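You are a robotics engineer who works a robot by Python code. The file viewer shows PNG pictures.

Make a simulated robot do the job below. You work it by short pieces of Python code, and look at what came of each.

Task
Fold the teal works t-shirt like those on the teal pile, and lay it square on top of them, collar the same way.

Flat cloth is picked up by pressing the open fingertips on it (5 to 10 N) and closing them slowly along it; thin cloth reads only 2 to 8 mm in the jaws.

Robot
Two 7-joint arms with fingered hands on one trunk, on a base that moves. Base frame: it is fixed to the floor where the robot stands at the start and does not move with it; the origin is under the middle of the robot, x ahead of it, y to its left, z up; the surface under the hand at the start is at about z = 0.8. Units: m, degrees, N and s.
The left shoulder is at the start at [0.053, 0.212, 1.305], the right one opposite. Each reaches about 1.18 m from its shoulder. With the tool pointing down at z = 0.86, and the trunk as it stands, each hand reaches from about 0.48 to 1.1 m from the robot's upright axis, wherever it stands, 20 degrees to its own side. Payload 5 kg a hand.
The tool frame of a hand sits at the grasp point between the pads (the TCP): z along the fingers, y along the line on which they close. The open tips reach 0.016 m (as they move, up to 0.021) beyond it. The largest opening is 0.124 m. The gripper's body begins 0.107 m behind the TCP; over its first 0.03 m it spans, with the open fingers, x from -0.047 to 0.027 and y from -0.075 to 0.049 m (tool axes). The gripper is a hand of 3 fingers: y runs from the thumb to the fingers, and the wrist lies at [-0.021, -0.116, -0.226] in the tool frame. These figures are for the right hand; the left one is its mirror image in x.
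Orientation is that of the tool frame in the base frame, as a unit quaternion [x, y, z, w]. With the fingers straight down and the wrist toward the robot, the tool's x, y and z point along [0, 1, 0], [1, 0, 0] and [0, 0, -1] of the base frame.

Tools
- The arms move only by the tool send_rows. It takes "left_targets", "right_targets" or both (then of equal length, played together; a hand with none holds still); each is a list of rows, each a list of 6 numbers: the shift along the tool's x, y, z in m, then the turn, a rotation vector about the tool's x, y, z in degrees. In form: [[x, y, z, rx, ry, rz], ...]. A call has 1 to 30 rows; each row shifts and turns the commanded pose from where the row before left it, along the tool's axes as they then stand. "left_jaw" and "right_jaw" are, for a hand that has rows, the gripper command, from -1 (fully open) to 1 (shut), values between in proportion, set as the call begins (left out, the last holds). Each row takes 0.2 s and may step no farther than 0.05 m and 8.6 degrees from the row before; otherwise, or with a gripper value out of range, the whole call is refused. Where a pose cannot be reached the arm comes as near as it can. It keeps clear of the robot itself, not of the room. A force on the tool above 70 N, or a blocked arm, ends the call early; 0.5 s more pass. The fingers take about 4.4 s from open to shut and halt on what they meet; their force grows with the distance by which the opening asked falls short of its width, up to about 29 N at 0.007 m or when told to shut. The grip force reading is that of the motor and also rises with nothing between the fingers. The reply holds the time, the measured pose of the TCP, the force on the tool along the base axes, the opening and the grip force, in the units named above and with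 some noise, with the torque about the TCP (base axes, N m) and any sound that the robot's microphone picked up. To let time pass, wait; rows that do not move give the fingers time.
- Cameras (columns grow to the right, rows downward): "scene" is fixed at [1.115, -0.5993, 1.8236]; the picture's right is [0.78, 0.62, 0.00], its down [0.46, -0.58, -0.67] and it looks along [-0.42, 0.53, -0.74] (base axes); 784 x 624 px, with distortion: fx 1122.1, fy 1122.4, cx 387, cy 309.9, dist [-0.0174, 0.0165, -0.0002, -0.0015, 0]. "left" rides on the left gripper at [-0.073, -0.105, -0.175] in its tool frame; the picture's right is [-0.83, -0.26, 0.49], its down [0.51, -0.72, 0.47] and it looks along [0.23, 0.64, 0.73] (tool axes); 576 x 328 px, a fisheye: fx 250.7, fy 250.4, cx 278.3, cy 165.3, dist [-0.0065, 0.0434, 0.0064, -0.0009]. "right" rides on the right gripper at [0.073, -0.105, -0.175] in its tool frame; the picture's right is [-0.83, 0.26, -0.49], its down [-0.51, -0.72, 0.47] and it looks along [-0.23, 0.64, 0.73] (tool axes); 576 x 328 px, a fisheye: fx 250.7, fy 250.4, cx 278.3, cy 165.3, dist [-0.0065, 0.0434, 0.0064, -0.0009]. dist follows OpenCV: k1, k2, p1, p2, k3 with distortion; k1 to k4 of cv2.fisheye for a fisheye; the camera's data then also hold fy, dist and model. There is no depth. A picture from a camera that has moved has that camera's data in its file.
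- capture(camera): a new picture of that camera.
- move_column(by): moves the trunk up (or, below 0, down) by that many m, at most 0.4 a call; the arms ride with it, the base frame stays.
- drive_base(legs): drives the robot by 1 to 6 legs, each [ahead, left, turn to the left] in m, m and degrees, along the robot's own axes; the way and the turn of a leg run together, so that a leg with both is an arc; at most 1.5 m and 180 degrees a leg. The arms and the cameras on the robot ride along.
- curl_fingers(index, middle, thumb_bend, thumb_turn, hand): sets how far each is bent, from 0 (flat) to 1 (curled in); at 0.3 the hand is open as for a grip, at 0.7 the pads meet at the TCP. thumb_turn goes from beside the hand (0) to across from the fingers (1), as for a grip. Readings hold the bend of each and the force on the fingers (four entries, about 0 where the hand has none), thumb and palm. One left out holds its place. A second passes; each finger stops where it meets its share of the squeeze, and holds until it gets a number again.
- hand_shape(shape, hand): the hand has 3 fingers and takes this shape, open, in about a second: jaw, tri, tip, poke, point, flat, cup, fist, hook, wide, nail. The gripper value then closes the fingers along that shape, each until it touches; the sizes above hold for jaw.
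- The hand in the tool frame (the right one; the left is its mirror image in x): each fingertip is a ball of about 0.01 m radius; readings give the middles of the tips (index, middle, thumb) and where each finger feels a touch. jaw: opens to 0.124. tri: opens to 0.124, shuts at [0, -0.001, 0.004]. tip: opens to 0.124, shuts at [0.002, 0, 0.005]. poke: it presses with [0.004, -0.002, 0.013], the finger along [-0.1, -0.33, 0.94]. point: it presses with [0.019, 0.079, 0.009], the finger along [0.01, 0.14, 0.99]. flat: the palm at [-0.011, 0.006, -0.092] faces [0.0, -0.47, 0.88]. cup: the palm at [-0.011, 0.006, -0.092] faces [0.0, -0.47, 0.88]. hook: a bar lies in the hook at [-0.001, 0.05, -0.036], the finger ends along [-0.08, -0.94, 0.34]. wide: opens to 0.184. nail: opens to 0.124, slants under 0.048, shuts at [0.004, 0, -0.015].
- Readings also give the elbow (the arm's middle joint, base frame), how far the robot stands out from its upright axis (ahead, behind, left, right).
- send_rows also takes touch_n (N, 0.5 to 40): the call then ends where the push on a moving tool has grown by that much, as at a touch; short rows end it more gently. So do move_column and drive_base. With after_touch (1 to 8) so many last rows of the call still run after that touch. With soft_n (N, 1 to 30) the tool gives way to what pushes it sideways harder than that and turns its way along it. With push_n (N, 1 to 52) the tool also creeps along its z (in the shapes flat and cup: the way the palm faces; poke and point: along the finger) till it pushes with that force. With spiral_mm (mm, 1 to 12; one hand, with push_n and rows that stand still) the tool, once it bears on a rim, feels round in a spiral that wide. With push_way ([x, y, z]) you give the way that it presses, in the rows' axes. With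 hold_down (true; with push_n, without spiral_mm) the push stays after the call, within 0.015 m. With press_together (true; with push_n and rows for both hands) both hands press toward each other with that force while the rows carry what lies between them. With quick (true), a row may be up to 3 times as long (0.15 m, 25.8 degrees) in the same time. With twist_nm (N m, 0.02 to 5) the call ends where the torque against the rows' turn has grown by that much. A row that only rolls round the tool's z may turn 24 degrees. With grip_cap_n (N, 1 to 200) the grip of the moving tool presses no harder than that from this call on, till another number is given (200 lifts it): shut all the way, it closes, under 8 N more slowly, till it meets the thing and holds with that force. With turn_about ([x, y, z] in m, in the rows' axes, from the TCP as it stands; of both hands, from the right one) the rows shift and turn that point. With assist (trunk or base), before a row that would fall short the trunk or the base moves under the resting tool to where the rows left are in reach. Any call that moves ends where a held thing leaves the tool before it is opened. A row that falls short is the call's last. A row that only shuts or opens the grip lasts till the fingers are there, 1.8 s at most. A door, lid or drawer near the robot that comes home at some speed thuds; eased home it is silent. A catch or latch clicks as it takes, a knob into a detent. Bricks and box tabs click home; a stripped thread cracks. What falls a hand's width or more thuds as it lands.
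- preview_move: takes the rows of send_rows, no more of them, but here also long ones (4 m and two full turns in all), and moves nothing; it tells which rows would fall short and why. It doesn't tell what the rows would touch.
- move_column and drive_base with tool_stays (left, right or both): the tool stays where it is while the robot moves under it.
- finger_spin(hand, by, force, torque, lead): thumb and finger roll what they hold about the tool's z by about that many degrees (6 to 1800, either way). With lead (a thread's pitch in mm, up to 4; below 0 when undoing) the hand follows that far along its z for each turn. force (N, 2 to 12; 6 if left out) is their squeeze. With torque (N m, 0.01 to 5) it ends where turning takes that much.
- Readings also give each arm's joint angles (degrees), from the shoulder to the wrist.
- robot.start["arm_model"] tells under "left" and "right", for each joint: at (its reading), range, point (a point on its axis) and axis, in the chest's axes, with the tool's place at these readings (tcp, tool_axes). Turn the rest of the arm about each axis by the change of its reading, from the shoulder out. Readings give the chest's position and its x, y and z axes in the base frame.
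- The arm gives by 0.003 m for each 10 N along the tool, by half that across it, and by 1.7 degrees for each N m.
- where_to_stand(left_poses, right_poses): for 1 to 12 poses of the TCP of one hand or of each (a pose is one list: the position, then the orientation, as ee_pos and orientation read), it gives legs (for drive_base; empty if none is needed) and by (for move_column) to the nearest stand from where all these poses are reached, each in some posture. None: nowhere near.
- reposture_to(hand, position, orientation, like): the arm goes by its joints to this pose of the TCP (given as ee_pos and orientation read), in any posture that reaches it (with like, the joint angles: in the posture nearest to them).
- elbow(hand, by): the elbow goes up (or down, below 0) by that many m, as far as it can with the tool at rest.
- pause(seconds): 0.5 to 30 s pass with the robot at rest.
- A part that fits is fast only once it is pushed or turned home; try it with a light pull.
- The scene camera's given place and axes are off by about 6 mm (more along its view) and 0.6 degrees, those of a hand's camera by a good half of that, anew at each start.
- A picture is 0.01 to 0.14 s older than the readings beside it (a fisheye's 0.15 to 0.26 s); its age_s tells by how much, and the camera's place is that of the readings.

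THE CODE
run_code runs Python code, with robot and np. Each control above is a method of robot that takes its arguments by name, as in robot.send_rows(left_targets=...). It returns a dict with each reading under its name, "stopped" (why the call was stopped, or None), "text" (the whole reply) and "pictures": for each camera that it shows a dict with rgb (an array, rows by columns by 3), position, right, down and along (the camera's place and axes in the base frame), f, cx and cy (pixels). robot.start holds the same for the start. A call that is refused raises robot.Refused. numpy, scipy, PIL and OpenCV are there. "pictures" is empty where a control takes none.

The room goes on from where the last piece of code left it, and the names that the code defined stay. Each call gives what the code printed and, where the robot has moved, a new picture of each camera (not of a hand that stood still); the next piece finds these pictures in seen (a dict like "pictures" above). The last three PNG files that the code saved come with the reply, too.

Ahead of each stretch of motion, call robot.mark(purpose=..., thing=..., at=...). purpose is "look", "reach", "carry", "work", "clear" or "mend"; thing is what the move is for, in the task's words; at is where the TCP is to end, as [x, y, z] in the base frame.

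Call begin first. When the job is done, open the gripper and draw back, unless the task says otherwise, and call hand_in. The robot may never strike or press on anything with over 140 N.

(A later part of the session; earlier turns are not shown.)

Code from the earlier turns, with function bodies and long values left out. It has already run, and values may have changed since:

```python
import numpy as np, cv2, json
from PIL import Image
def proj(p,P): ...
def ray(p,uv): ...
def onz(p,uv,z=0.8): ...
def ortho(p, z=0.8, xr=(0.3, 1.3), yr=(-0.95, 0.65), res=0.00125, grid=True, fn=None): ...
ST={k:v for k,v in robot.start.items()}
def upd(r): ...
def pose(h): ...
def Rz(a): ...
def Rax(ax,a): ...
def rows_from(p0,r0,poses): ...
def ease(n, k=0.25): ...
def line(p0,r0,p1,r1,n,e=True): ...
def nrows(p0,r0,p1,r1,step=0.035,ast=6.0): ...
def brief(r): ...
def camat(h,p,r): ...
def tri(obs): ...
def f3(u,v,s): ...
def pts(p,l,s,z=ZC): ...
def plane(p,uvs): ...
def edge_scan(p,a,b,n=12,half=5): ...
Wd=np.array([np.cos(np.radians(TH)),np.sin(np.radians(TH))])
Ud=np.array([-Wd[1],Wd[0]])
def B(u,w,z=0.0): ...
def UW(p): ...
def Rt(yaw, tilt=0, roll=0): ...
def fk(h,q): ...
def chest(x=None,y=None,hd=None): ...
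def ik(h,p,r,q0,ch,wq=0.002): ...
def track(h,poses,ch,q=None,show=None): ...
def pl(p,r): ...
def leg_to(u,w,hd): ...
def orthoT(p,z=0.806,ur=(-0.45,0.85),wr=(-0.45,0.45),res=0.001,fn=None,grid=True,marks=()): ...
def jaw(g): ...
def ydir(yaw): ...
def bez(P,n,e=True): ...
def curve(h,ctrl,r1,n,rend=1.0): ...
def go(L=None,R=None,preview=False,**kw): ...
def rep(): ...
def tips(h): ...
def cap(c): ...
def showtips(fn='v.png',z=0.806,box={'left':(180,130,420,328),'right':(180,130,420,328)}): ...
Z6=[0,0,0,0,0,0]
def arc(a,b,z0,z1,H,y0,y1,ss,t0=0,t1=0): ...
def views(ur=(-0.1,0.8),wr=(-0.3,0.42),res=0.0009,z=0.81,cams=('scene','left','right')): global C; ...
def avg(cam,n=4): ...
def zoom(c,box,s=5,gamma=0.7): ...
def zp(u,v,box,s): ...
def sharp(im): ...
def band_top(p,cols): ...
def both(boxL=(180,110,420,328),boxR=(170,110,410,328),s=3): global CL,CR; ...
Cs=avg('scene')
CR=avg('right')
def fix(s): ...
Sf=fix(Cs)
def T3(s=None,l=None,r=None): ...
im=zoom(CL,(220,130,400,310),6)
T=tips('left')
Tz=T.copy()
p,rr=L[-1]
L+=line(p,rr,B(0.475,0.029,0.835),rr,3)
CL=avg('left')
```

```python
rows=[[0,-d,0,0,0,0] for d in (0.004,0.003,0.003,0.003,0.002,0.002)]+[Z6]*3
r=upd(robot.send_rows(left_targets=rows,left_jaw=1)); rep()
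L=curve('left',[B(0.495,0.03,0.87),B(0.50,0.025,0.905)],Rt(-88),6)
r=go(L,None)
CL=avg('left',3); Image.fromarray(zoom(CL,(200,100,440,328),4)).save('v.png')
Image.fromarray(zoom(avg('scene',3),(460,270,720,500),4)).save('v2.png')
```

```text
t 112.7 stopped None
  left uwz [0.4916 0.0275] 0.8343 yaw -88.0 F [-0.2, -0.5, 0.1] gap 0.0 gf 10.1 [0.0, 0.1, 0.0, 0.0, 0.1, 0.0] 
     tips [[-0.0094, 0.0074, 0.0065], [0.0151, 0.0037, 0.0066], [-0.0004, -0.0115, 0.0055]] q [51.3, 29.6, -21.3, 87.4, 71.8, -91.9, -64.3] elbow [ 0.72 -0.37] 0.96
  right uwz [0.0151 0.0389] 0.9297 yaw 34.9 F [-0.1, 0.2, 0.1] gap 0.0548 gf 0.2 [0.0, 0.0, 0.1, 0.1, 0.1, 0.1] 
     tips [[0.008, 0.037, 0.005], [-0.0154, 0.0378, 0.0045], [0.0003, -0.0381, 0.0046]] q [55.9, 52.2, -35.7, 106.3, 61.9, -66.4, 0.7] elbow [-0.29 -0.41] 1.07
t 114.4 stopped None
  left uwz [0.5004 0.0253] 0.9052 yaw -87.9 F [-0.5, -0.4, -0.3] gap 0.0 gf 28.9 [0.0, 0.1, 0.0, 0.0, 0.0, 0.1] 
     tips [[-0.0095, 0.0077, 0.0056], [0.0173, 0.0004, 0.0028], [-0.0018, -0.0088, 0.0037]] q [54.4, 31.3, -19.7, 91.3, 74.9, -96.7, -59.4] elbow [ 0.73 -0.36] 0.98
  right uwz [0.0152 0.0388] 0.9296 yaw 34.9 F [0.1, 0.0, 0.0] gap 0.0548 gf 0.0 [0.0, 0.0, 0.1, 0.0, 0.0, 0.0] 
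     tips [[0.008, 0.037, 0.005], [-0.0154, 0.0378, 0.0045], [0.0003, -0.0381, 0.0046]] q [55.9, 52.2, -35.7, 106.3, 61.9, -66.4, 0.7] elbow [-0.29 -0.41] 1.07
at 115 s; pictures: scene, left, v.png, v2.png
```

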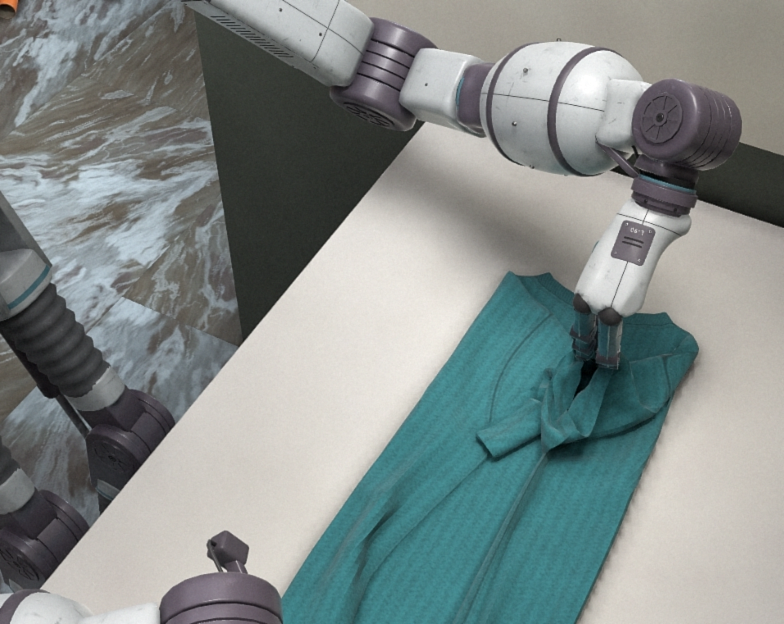

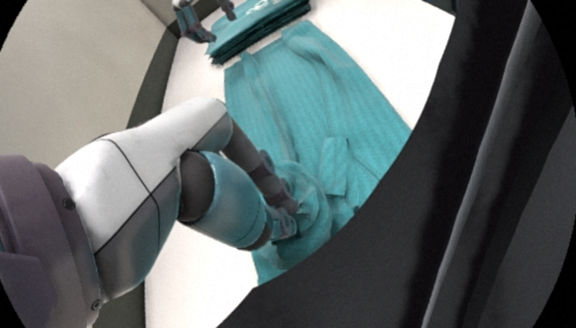

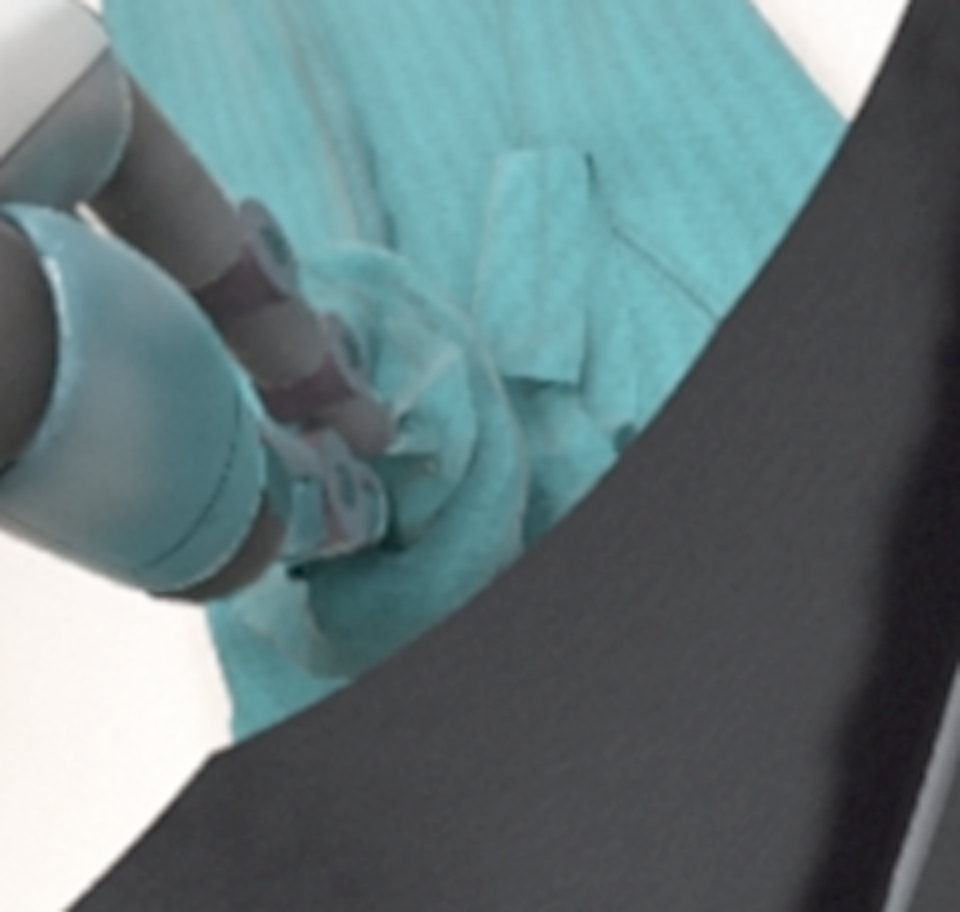

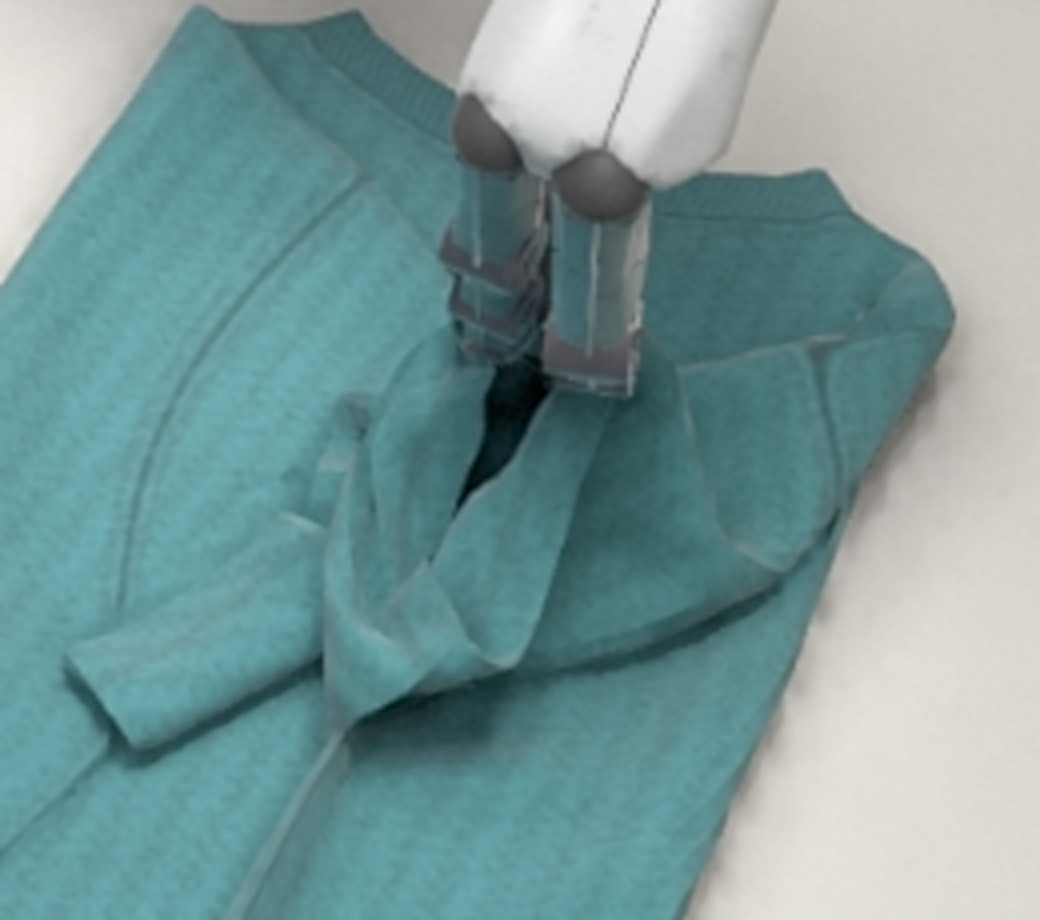

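```python
L=curve('left',[B(0.505,-0.02,0.905),B(0.508,-0.06,0.87)],Rt(-70),6)
r=go(L,None)
Cs=avg('scene',3); Image.fromarray(zoom(Cs,(420,250,720,520),4)).save('v2.png')
orthoT(fix(Cs),z=0.81,ur=(0.1,0.75),wr=(-0.2,0.2),res=0.0006,fn='o.png');
```

```text
t 116.3 stopped None
  left uwz [ 0.5086 -0.0596] 0.8707 yaw -70.4 F [0.0, -0.4, 0.2] gap 0.0 gf 29.2 [0.0, 0.0, 0.0, 0.0, 0.0, 0.0] 
     tips [[-0.0095, 0.0077, 0.0056], [0.0171, -0.0003, 0.004], [-0.0001, -0.0079, 0.0039]] q [37.5, 35.3, -12.4, 109.1, 67.7, -87.5, -42.1] elbow [ 0.76 -0.47] 0.9379
  right uwz [0.015 0.039] 0.9297 yaw 34.9 F [0.2, 0.0, 0.1] gap 0.0548 gf 0.0 [0.0, 0.0, 0.1, 0.0, 0.0, 0.0] 
     tips [[0.008, 0.037, 0.005], [-0.0154, 0.0378, 0.0045], [0.0003, -0.0381, 0.0046]] q [55.9, 52.2, -35.7, 106.3, 61.9, -66.4, 0.7] elbow [-0.29 -0.41] 1.07
at 117 s; pictures: scene, left, v2.png, o.png
```

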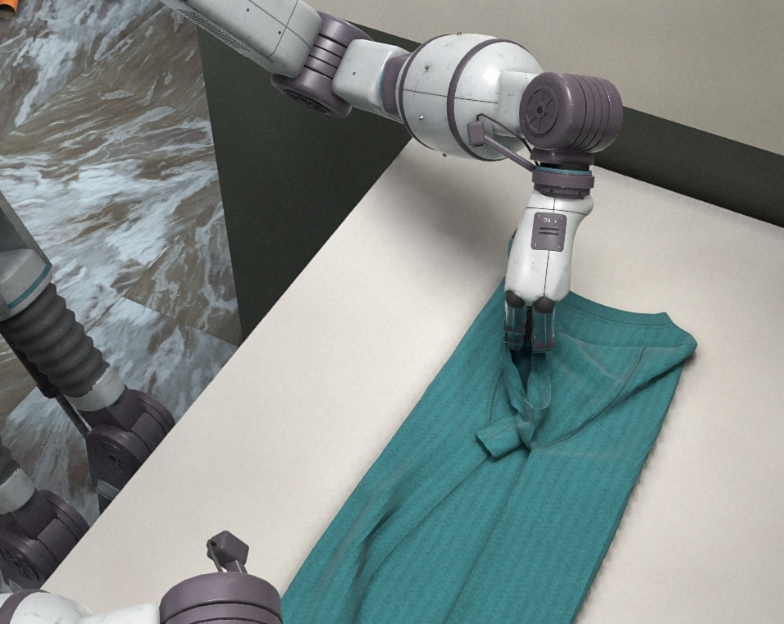

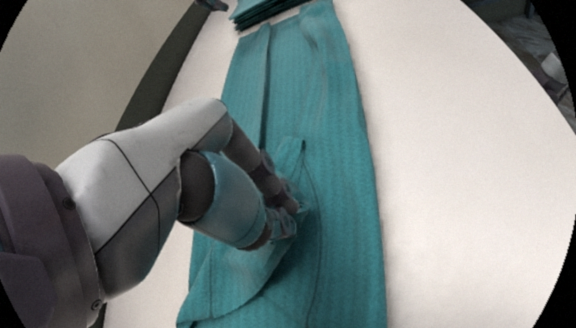

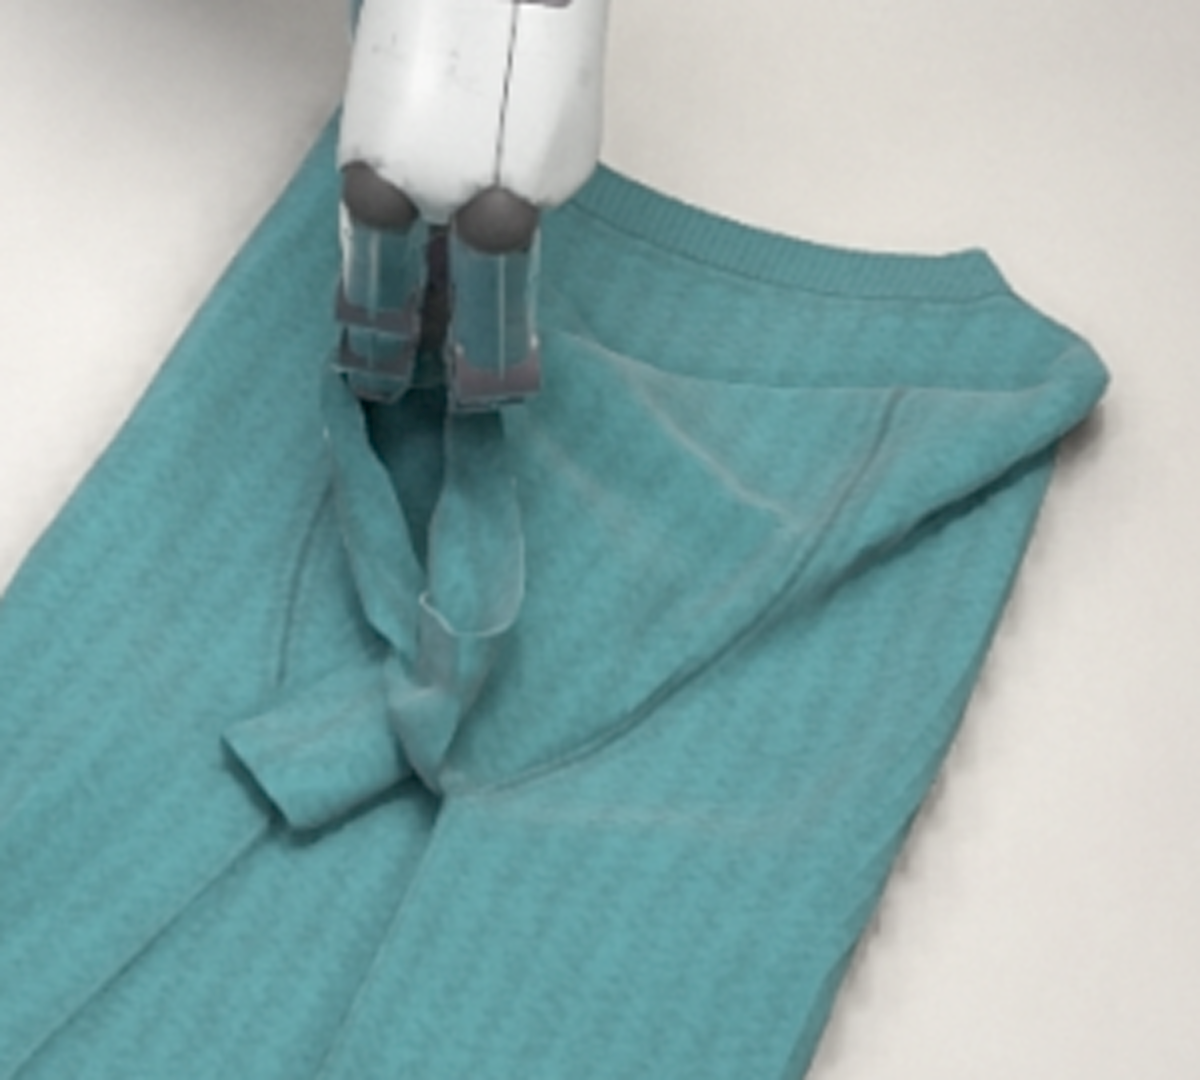

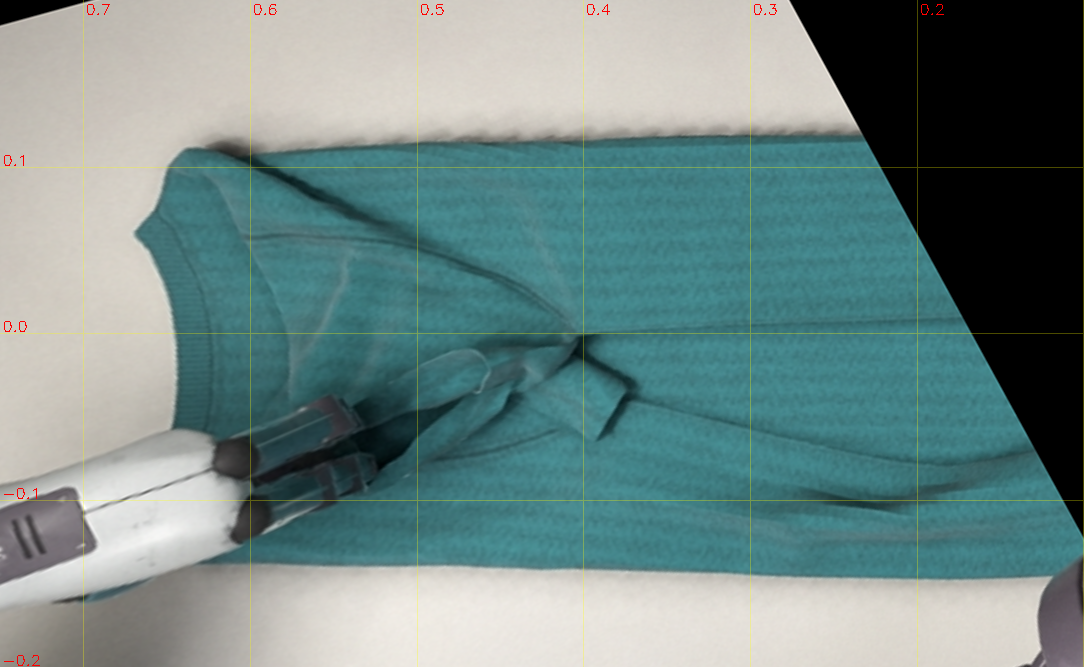

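```python
r=go(curve('left',[B(0.508,-0.068,0.832)],Rt(-70),4),None)
robot.mark(purpose='clear',thing='teal t-shirt, far sleeve',at=B(0.42,-0.09,0.92).tolist())
L=curve('left',[B(0.510,-0.070,0.835)],Rt(-70),4); p,rr=L[-1]
q,s=bez([p,B(0.51,-0.075,0.91),B(0.40,-0.09,0.92)],7); L+=[(a,rr) for a in q]
r=go(L,None,left_jaw=jaw(0.055))
Cs=avg('scene',3); Image.fromarray(zoom(Cs,(300,230,720,624),3)).save('v2.png')
CL=avg('left'); orthoT(CL,z=0.81,ur=(-0.15,0.65),wr=(-0.25,0.25),res=0.0007,fn='o_left.png');
CR=avg('right'); orthoT(CR,z=0.81,ur=(-0.15,0.65),wr=(-0.25,0.25),res=0.0007,fn='o_right.png');
```

```text
t 117.9 stopped None
  left uwz [ 0.5074 -0.0683] 0.832 yaw -69.8 F [0.0, -0.1, 0.7] gap 0.0 gf 29.4 [0.0, 0.1, 0.0, 0.0, 0.0, 0.0] 
     tips [[-0.0095, 0.0077, 0.0056], [0.0173, 0.0013, 0.0036], [-0.0001, -0.0079, 0.0039]] q [34.4, 35.0, -13.0, 108.0, 66.2, -84.2, -44.1] elbow [ 0.76 -0.49] 0.9287
  right uwz [0.0151 0.0389] 0.9298 yaw 34.9 F [0.2, 0.1, 0.1] gap 0.0548 gf 0.1 [0.0, 0.1, 0.0, 0.0, 0.0, 0.0] 
     tips [[0.008, 0.037, 0.005], [-0.0154, 0.0378, 0.0045], [0.0003, -0.0381, 0.0046]] q [55.9, 52.2, -35.7, 106.3, 61.9, -66.4, 0.7] elbow [-0.29 -0.41] 1.07
t 120.7 stopped None
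  left uwz [ 0.3996 -0.0892] 0.9196 yaw -69.8 F [-0.3, -0.3, 0.5] gap 0.0551 gf 0.0 [0.0, 0.0, 0.1, 0.0, 0.0, 0.1] 
     tips [[-0.0085, 0.0374, 0.0055], [0.015, 0.0369, 0.0048], [0.0, -0.0384, 0.0024]] q [41.6, 29.5, -19.2, 118.4, 61.2, -91.6, -27.9] elbow [ 0.72 -0.43] 0.9239
  right uwz [0.0152 0.0389] 0.93 yaw 34.9 F [-0.1, 0.1, 0.1] gap 0.0548 gf 0.1 [0.1, 0.1, 0.0, 0.0, 0.0, 0.0] 
     tips [[0.008, 0.037, 0.005], [-0.0154, 0.0378, 0.0045], [0.0003, -0.0381, 0.0046]] q [55.9, 52.2, -35.7, 106.3, 61.9, -66.5, 0.7] elbow [-0.29 -0.41] 1.07
at 121 s; pictures: scene, left, v2.png, o_left.png, o_right.png
```

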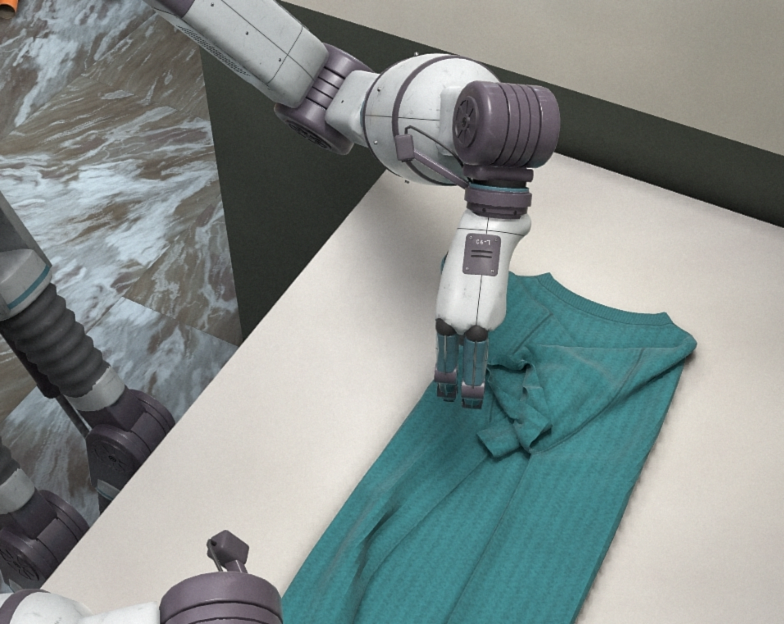

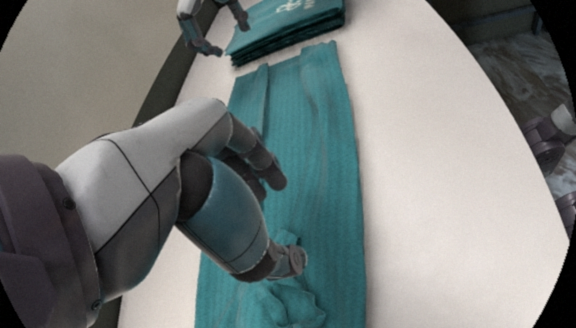

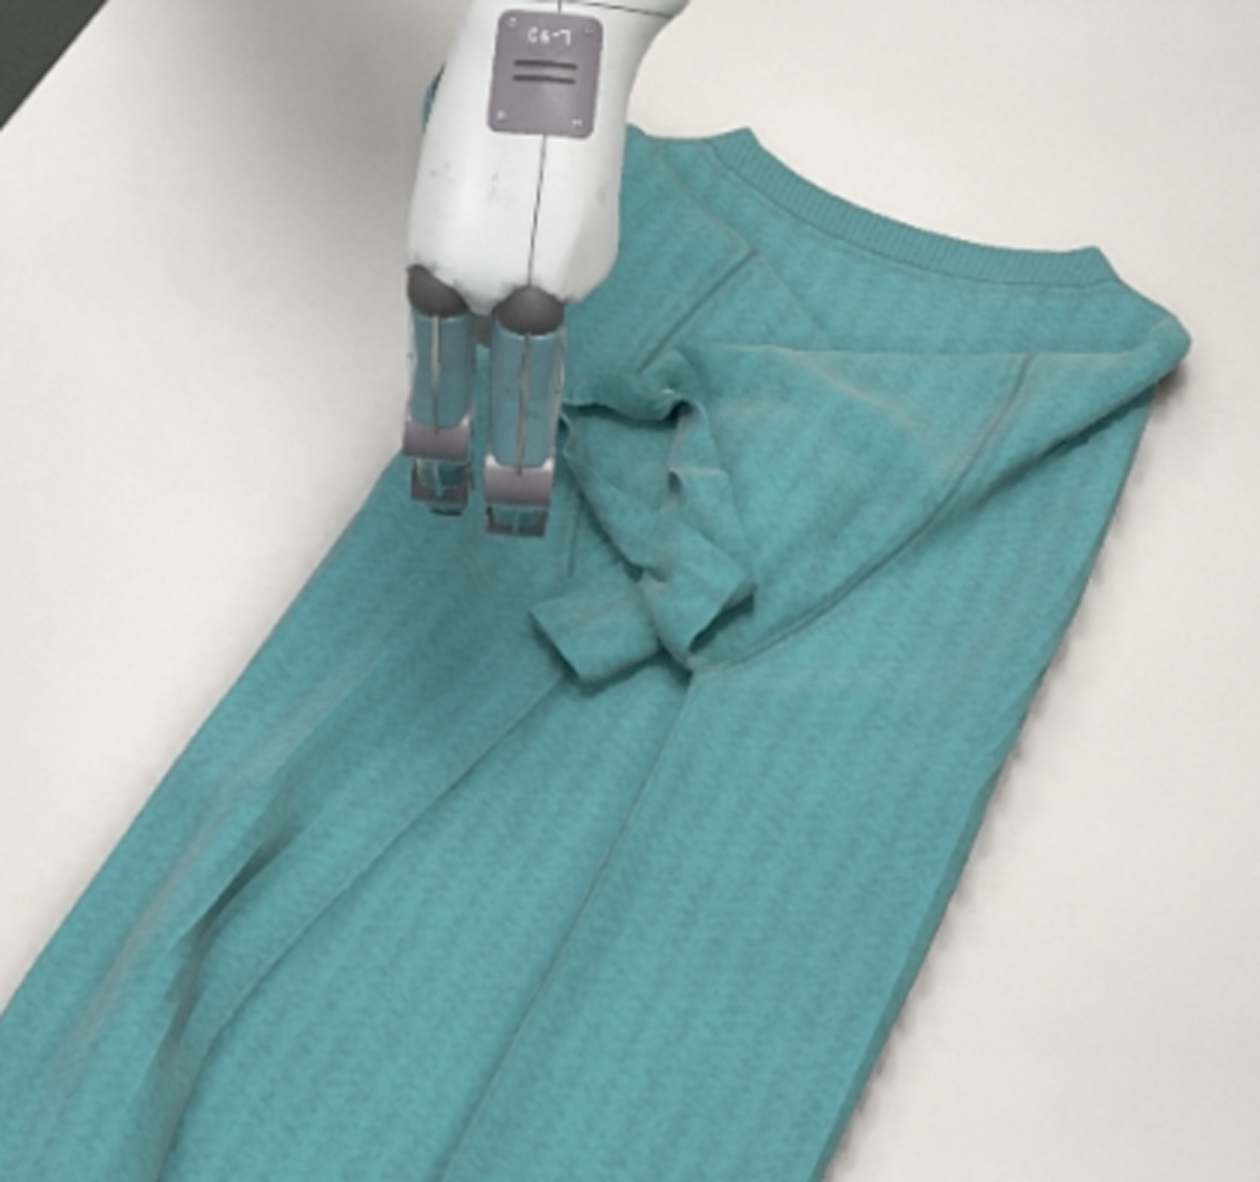

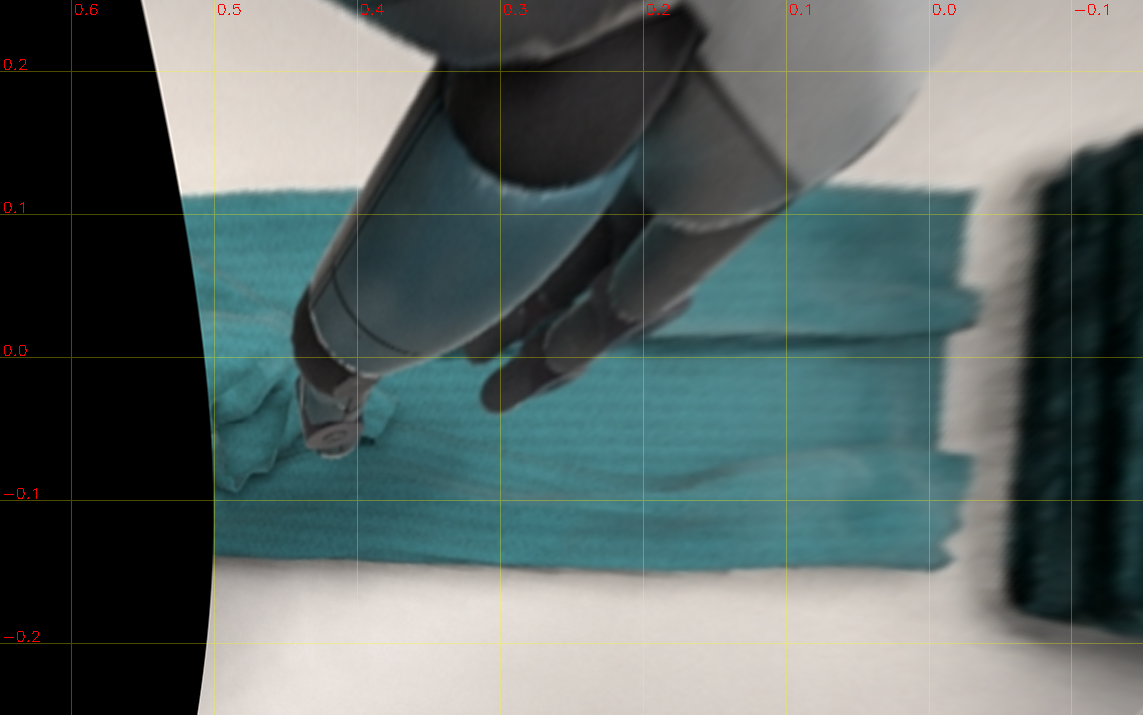

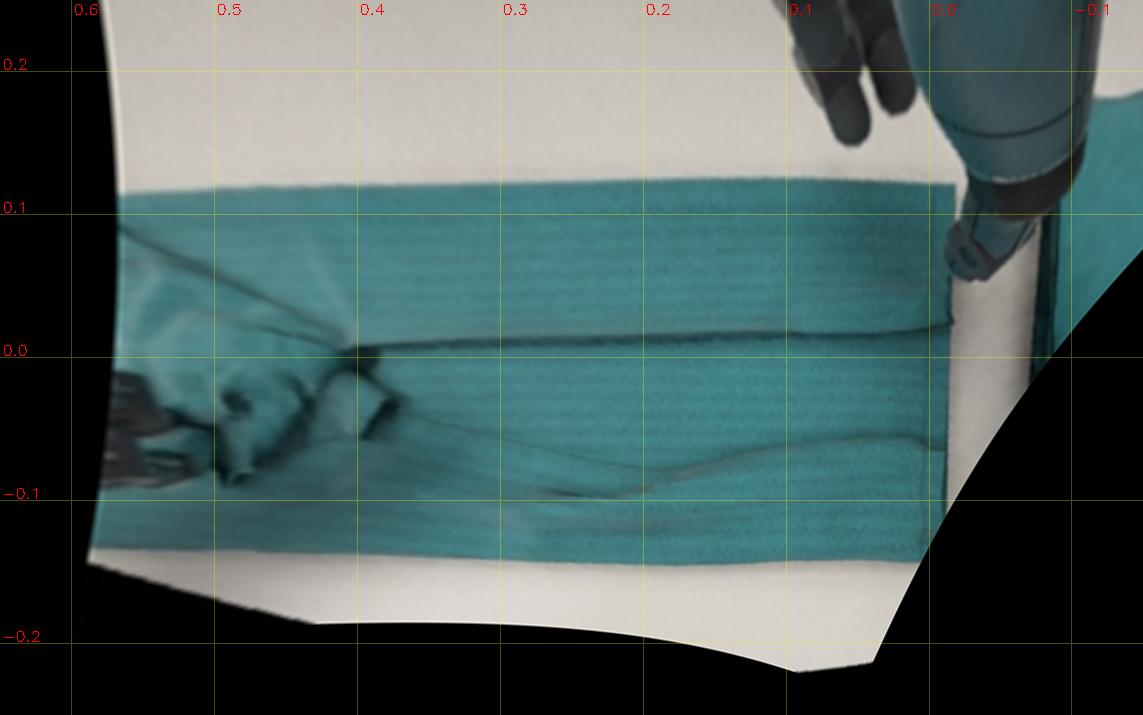

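```python
G=0.05
gl=np.array([0.028,-0.110]); gr=np.array([0.024,0.088])
L=curve('left',[B(0.10,-0.11,0.93),B(*gl,0.91),B(*gl,0.846)],Rt(-100),15); R=curve('right',[B(*gr,0.93),B(*gr,0.846)],Rt(97),15)
go(L,R,preview=True)
ch=chest()
ss=np.linspace(0,1,9)[1:]
print('fold')
qL=track('left',L,ch,show=[]); qR=track('right',R,ch,show=[])
track('left',arc((0.05,-0.11),(0.59,-0.11),0.825,0.85,0.2,-100,-78,ss),ch,q=qL); track('right',arc((0.05,0.088),(0.59,0.088),0.825,0.85,0.2,97,83,ss),ch,q=qR)
go(L+arc((0.05,-0.11),(0.59,-0.11),0.825,0.85,0.2,-100,-78,ss),R+arc((0.05,0.088),(0.59,0.088),0.825,0.85,0.2,97,83,ss),preview=True);
```

```text
left_targets 15 max step 0.033 2.5
right_targets 15 max step 0.009 5.0
every row is in reach
left fingertips at the last pose, as now bent (base frame): [[0.743, -0.365, 0.84], [0.768, -0.365, 0.84], [0.753, -0.289, 0.842]]
right fingertips at the last pose, as now bent (base frame): [[0.933, -0.265, 0.841], [0.956, -0.258, 0.841], [0.962, -0.335, 0.842]]
fold
  left 14 err 0.000 0.0 [ 55.  -0. -48.  91.  53. -86. -41.] elbow uwz [ 0.47 -0.33] 0.92
  right 14 err 0.000 0.0 [ 69.  37. -43.  70.  90. -87. -79.] elbow uwz [-0.2  -0.31] 1.06
  left 0 err 0.000 0.0 [ 55.   7. -42. 103.  57. -93. -37.] elbow uwz [ 0.53 -0.33] 0.93
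  left 1 err 0.000 0.0 [ 57.  12. -36. 111.  62. -99. -32.] elbow uwz [ 0.57 -0.32] 0.94
  left 2 err 0.000 0.0 [  58.   16.  -30.  116.   68. -103.  -29.] elbow uwz [ 0.61 -0.31] 0.95
  left 3 err 0.000 0.0 [  56.   22.  -24.  119.   72. -105.  -28.] elbow uwz [ 0.66 -0.33] 0.96
  left 4 err 0.000 0.0 [  52.   27.  -18.  120.   75. -105.  -31.] elbow uwz [ 0.7  -0.36] 0.96
  left 5 err 0.000 0.0 [  45.   32.  -12.  119.   75. -102.  -38.] elbow uwz [ 0.74 -0.42] 0.95
  left 6 err 0.000 0.0 [ 37.  36.  -7. 115.  75. -98. -47.] elbow uwz [ 0.77 -0.48] 0.94
  left 7 err 0.000 0.0 [ 29.  38.  -2. 109.  74. -93. -57.] elbow uwz [ 0.79 -0.53] 0.94
  right 0 err 0.000 0.0 [ 71.  33. -44.  78.  87. -86. -65.] elbow uwz [-0.17 -0.28] 1.06
  right 1 err 0.000 0.0 [ 76.  30. -45.  82.  86. -87. -55.] elbow uwz [-0.14 -0.25] 1.08
  right 2 err 0.000 0.0 [ 79.  25. -46.  83.  84. -87. -47.] elbow uwz [-0.11 -0.22] 1.1
  right 3 err 0.000 0.0 [ 82.  20. -48.  82.  81. -86. -41.] elbow uwz [-0.07 -0.2 ] 1.1
  right 4 err 0.000 0.0 [ 82.  14. -50.  80.  77. -83. -37.] elbow uwz [-0.02 -0.19] 1.1
  right 5 err 0.000 0.0 [ 81.   8. -53.  75.  73. -78. -35.] elbow uwz [ 0.03 -0.19] 1.09
  right 6 err 0.000 0.0 [ 79.   2. -56.  67.  68. -72. -35.] elbow uwz [ 0.08 -0.2 ] 1.07
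  right 7 err 0.000 0.0 [ 78.  -6. -59.  55.  65. -64. -38.] elbow uwz [ 0.15 -0.21] 1.06
left_targets 23 max step 0.107 2.8
right_targets 23 max step 0.110 5.0
every row is in reach
left fingertips at the last pose, as now bent (base frame): [[0.664, 0.189, 0.845], [0.687, 0.198, 0.845], [0.644, 0.263, 0.847]]
right fingertips at the last pose, as now bent (base frame): [[0.843, 0.296, 0.842], [0.867, 0.297, 0.842], [0.855, 0.221, 0.843]]
at 121 s; pictures: scene
```

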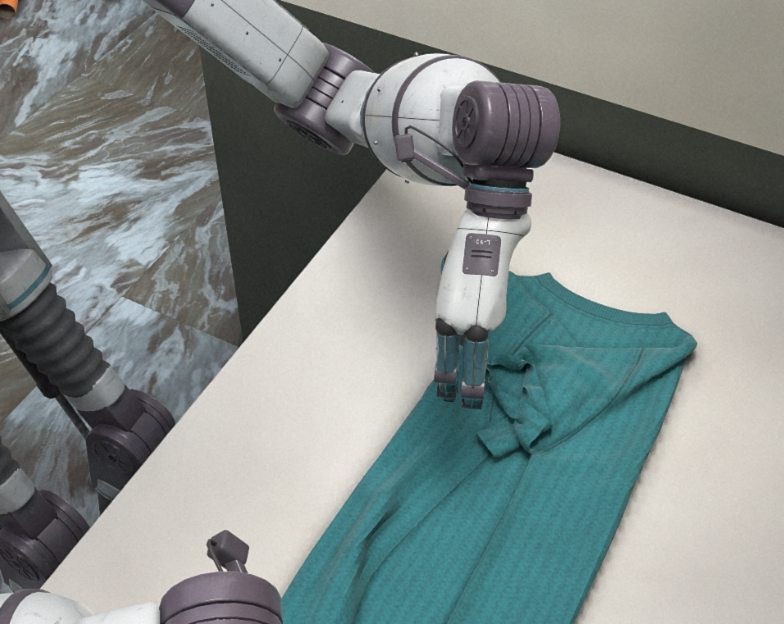

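```python
robot.mark(purpose='reach',thing='teal t-shirt, hem corners',at=B(*gl,0.825).tolist())
r=go(L,R,left_jaw=jaw(G),right_jaw=jaw(G))
showtips(z=0.81,box={'left':(180,110,420,328),'right':(170,110,410,328)})
```

```text
t 124.1 stopped None
  left uwz [ 0.0291 -0.1116] 0.8444 yaw -100.2 F [-0.2, -0.6, 0.6] gap 0.0498 gf 0.0 [0.1, 0.0, 0.1, 0.0, 0.0, 0.0] 
     tips [[-0.0091, 0.0338, 0.0051], [0.0163, 0.0352, 0.0045], [-0.0006, -0.0359, 0.0033]] q [60.7, 4.7, -56.3, 91.4, 59.8, -79.4, -37.0] elbow [ 0.5  -0.29] 0.9541
  right uwz [0.0238 0.0883] 0.8461 yaw 97.2 F [0.3, 0.2, 0.2] gap 0.0505 gf 0.1 [0.1, 0.0, 0.0, 0.1, 0.0, 0.1] 
     tips [[0.0077, 0.0339, 0.0052], [-0.0161, 0.0352, 0.0052], [-0.0004, -0.0351, 0.0036]] q [68.7, 37.2, -43.5, 70.5, 89.7, -86.5, -78.6] elbow [-0.2  -0.31] 1.062
at 124 s; pictures: scene, right, left, v.png
```

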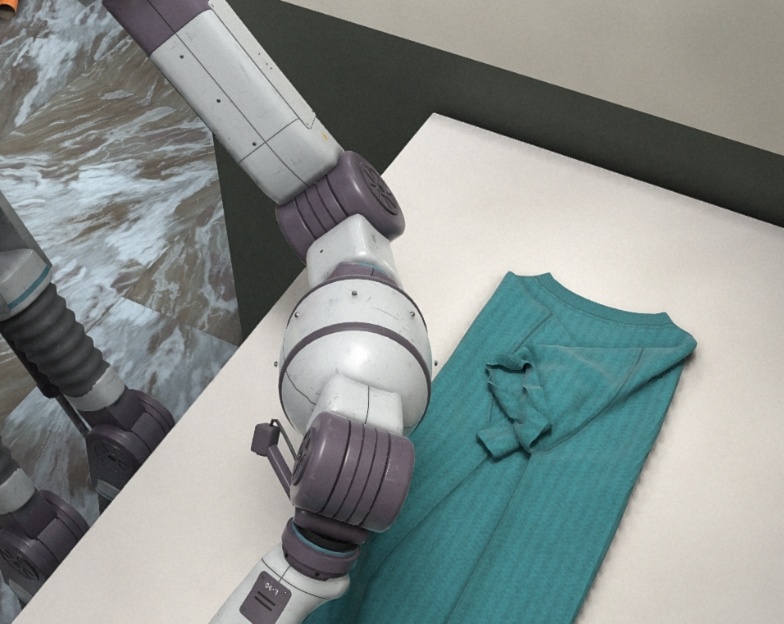

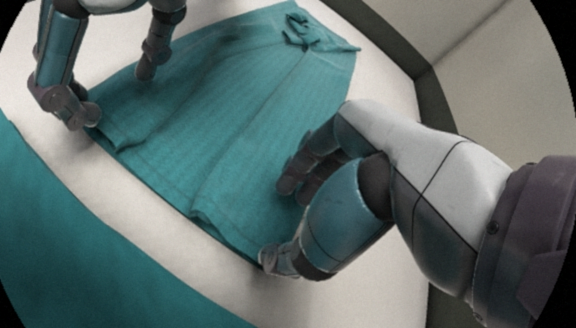

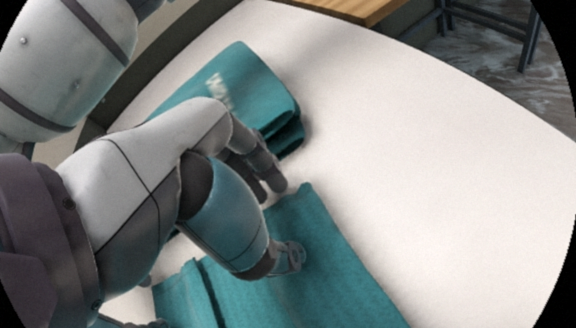

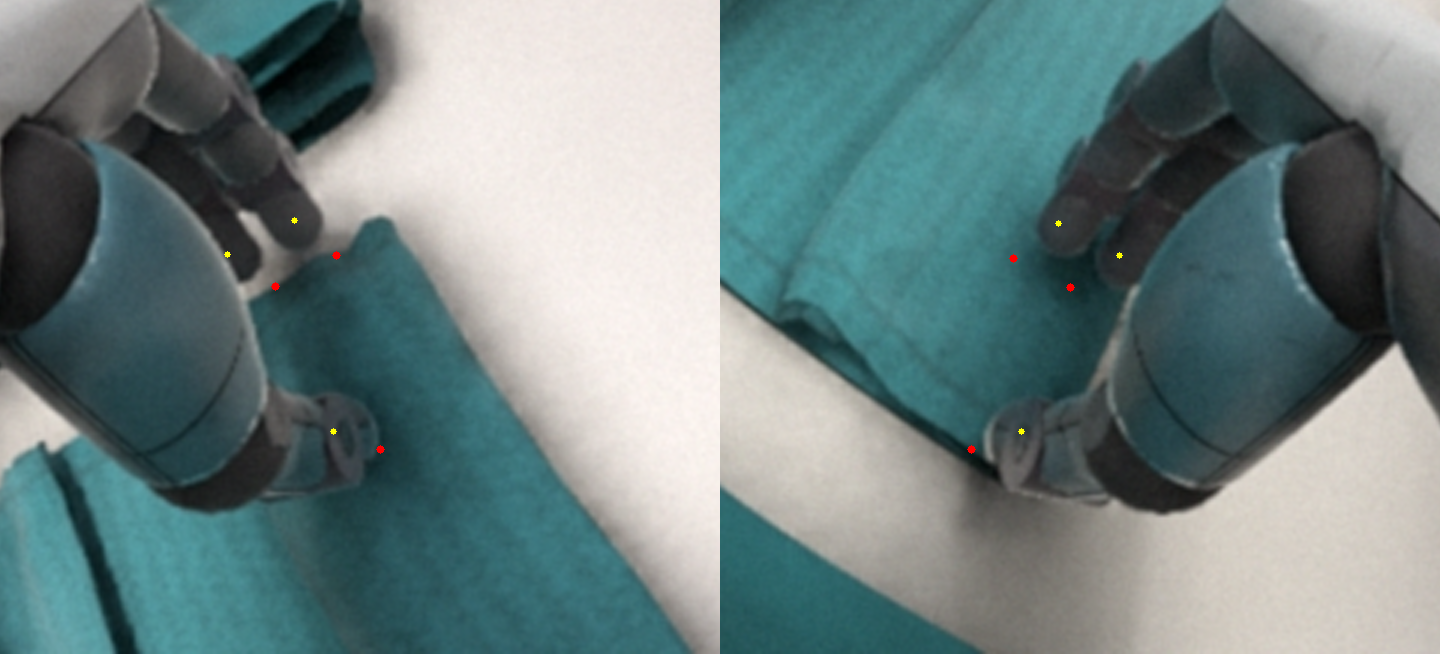

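```python
robot.mark(purpose='work',thing='teal t-shirt, pinch the hem corners',at=B(0.056,-0.107,0.822).tolist())
rl=[[0,-0.002,0.007,0,0,0]]*2+[Z6]*5; rr_=[[0,0.002,0.007,0,0,0]]*2+[Z6]*5
r=upd(robot.send_rows(left_targets=rl,right_targets=rr_,push_n=8)); rep()
if min(ST['right_force'][2],ST['left_force'][2])>4:
    ds=(0.005,0.004,0.003,0.003,0.003,0.003,0.002,0.001)
    r=upd(robot.send_rows(left_targets=[[0,-d,0,0,0,0] for d in ds]+[Z6]*4,right_targets=[[0,d,0,0,0,0] for d in ds]+[Z6]*4,left_jaw=1,right_jaw=1,push_n=8)); rep()
both((160,110,420,328),(30,60,400,278),3)
```

```text
t 126.0 stopped None
  left uwz [ 0.0325 -0.112 ] 0.82 yaw -100.2 F [-0.3, -0.5, 9.3] gap 0.0492 gf 0.1 [0.0, 0.0, 0.0, 0.1, 0.0, 0.0] 
     tips [[-0.0091, 0.0338, 0.0051], [0.0163, 0.0352, 0.0045], [0.001, -0.0359, 0.0038]] q [59.6, 5.1, -57.0, 89.8, 59.3, -77.9, -38.7] elbow [ 0.51 -0.3 ] 0.9479
  right uwz [0.028  0.0873] 0.8223 yaw 97.1 F [0.8, 0.3, 8.1] gap 0.0498 gf 0.1 [0.0, 0.0, 0.0, 0.0, 0.0, 0.1] 
     tips [[0.0077, 0.0339, 0.0052], [-0.0159, 0.034, 0.0049], [-0.0004, -0.0351, 0.0036]] q [67.5, 36.2, -43.7, 68.9, 88.9, -85.1, -80.2] elbow [-0.19 -0.31] 1.0527
t 128.9 stopped None
  left uwz [ 0.0564 -0.1067] 0.8205 yaw -100.2 F [1.0, -0.6, 7.6] gap 0.0 gf 28.6 [0.0, 0.1, 0.1, 0.0, 0.0, 0.0] 
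     tips [[-0.0102, 0.009, 0.0054], [0.0136, 0.0063, 0.0059], [-0.001, -0.0135, 0.0042]] q [59.2, 7.4, -55.9, 91.4, 60.6, -78.2, -39.8] elbow [ 0.53 -0.3 ] 0.9461
  right uwz [0.0524 0.0853] 0.8232 yaw 97.1 F [1.0, 1.1, 8.0] gap 0.0 gf 29.7 [0.0, 0.1, 0.0, 0.0, 0.1, 0.0] 
     tips [[0.0092, 0.0049, 0.0064], [-0.0147, 0.0077, 0.0049], [0.0004, -0.0188, 0.0035]] q [67.3, 35.2, -44.0, 70.7, 87.9, -84.4, -77.8] elbow [-0.19 -0.3 ] 1.0481
at 129 s; pictures: scene, right, left, v.png
```

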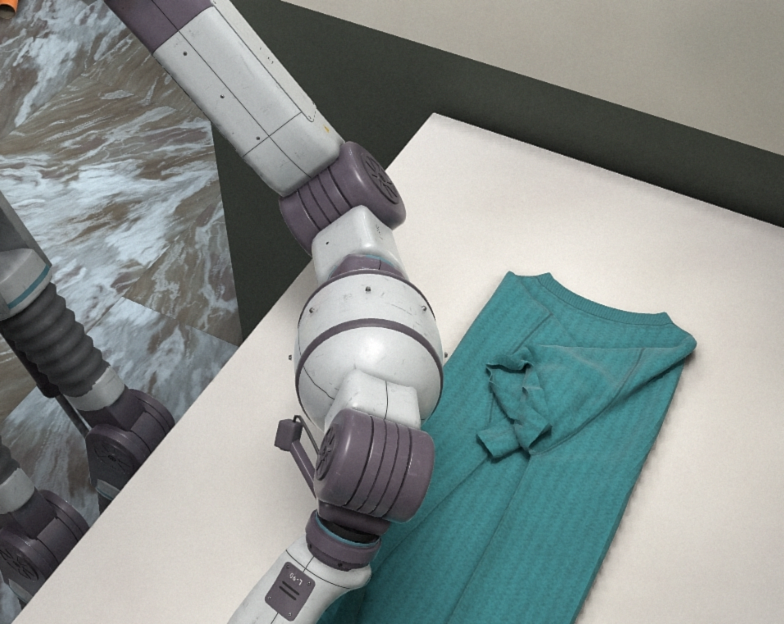

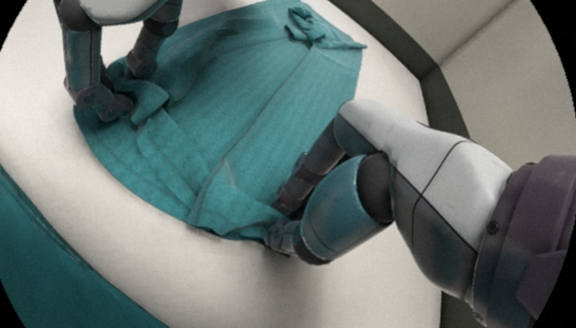

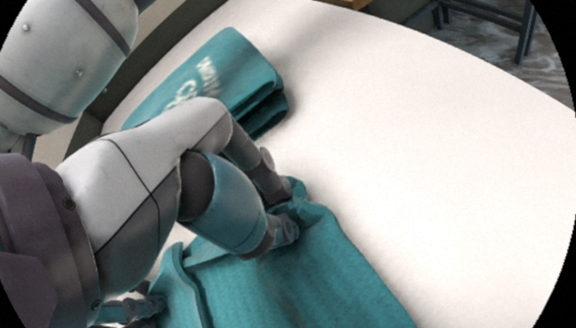

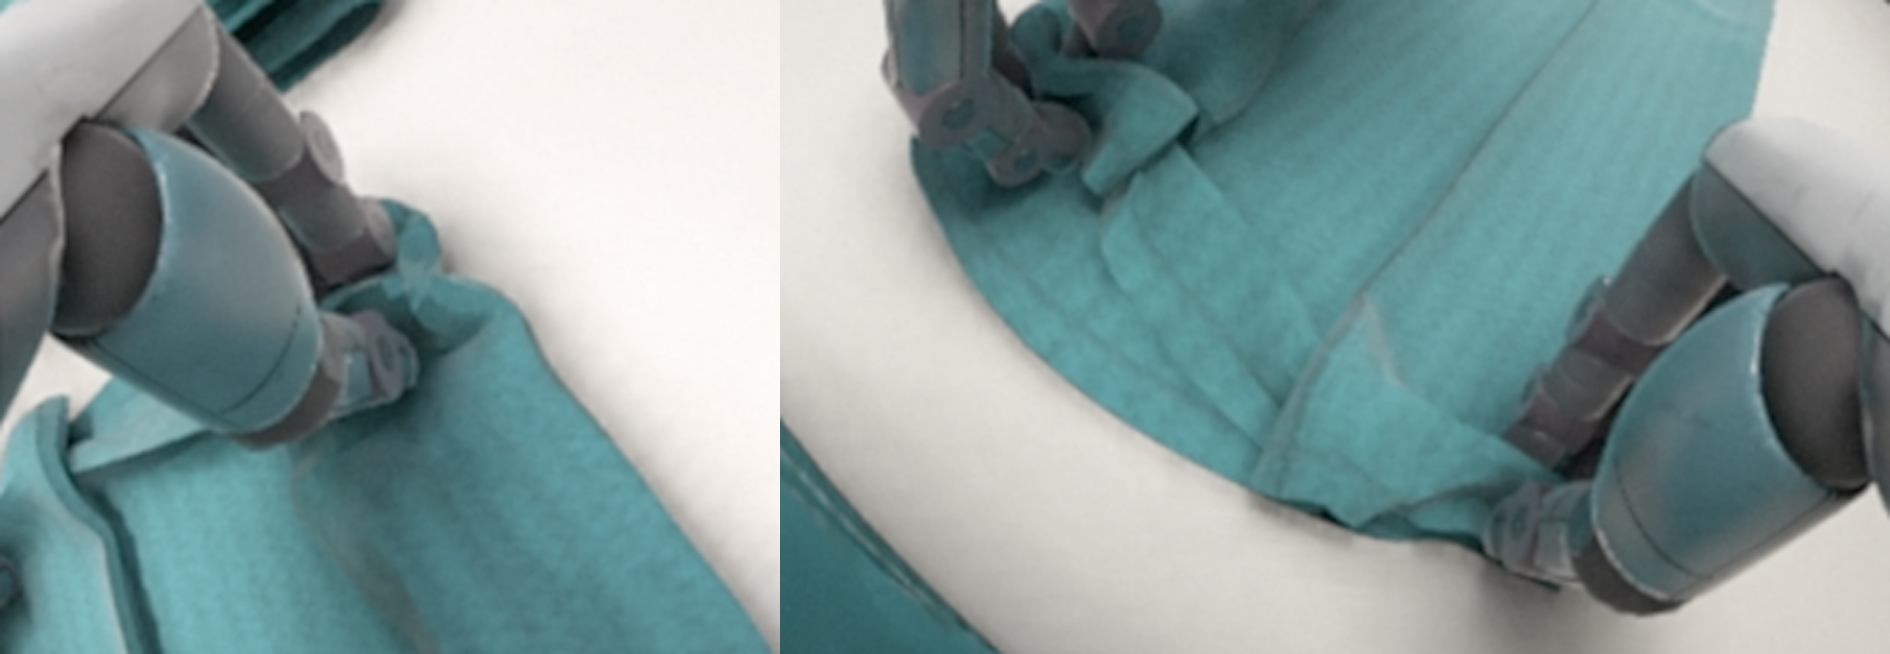

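```python
aL=UW(pose('left')[0]); aR=UW(pose('right')[0])
bL=np.array([0.555,-0.108]); bR=np.array([0.555,0.086])
ss=ease(26,0.2)
A_L=arc(aL,bL,0.821,0.85,0.19,-100,-78,ss); A_R=arc(aR,bR,0.823,0.85,0.19,97,83,ss)
go(A_L,A_R,preview=True)
robot.mark(purpose='work',thing='teal t-shirt, fold the hem up to the shoulders',at=B(*bL,0.85).tolist())
r=go(A_L[:11],A_R[:11])
```

```text
left_targets 26 max step 0.034 1.0
right_targets 26 max step 0.035 0.6
every row is in reach
left fingertips at the last pose, as now bent (base frame): [[0.66, 0.179, 0.84], [0.68, 0.191, 0.839], [0.66, 0.203, 0.842]]
right fingertips at the last pose, as now bent (base frame): [[0.848, 0.228, 0.841], [0.873, 0.231, 0.842], [0.858, 0.205, 0.843]]
t 131.9 stopped None
  left uwz [ 0.261  -0.1069] 1.0115 yaw -91.1 F [-0.4, -0.5, 0.1] gap 0.0 gf 29.0 [0.0, 0.1, 0.0, 0.0, 0.0, 0.0] 
     tips [[-0.0102, 0.009, 0.0054], [0.0136, 0.0063, 0.0059], [-0.001, -0.0135, 0.0042]] q [63.2, 26.1, -39.7, 115.7, 74.4, -92.0, -25.5] elbow [ 0.68 -0.3 ] 1.0021
  right uwz [0.257  0.0863] 1.0125 yaw 91.1 F [-0.3, 0.4, -0.3] gap 0.0 gf 29.7 [0.0, 0.0, 0.0, 0.0, 0.1, 0.0] 
     tips [[0.007, 0.005, 0.0055], [-0.0158, 0.0067, 0.0041], [0.0003, -0.0192, 0.0036]] q [78.5, 24.6, -45.9, 83.3, 83.4, -87.0, -45.9] elbow [-0.11 -0.23] 1.0922
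at 132 s; pictures: scene, right, left
```

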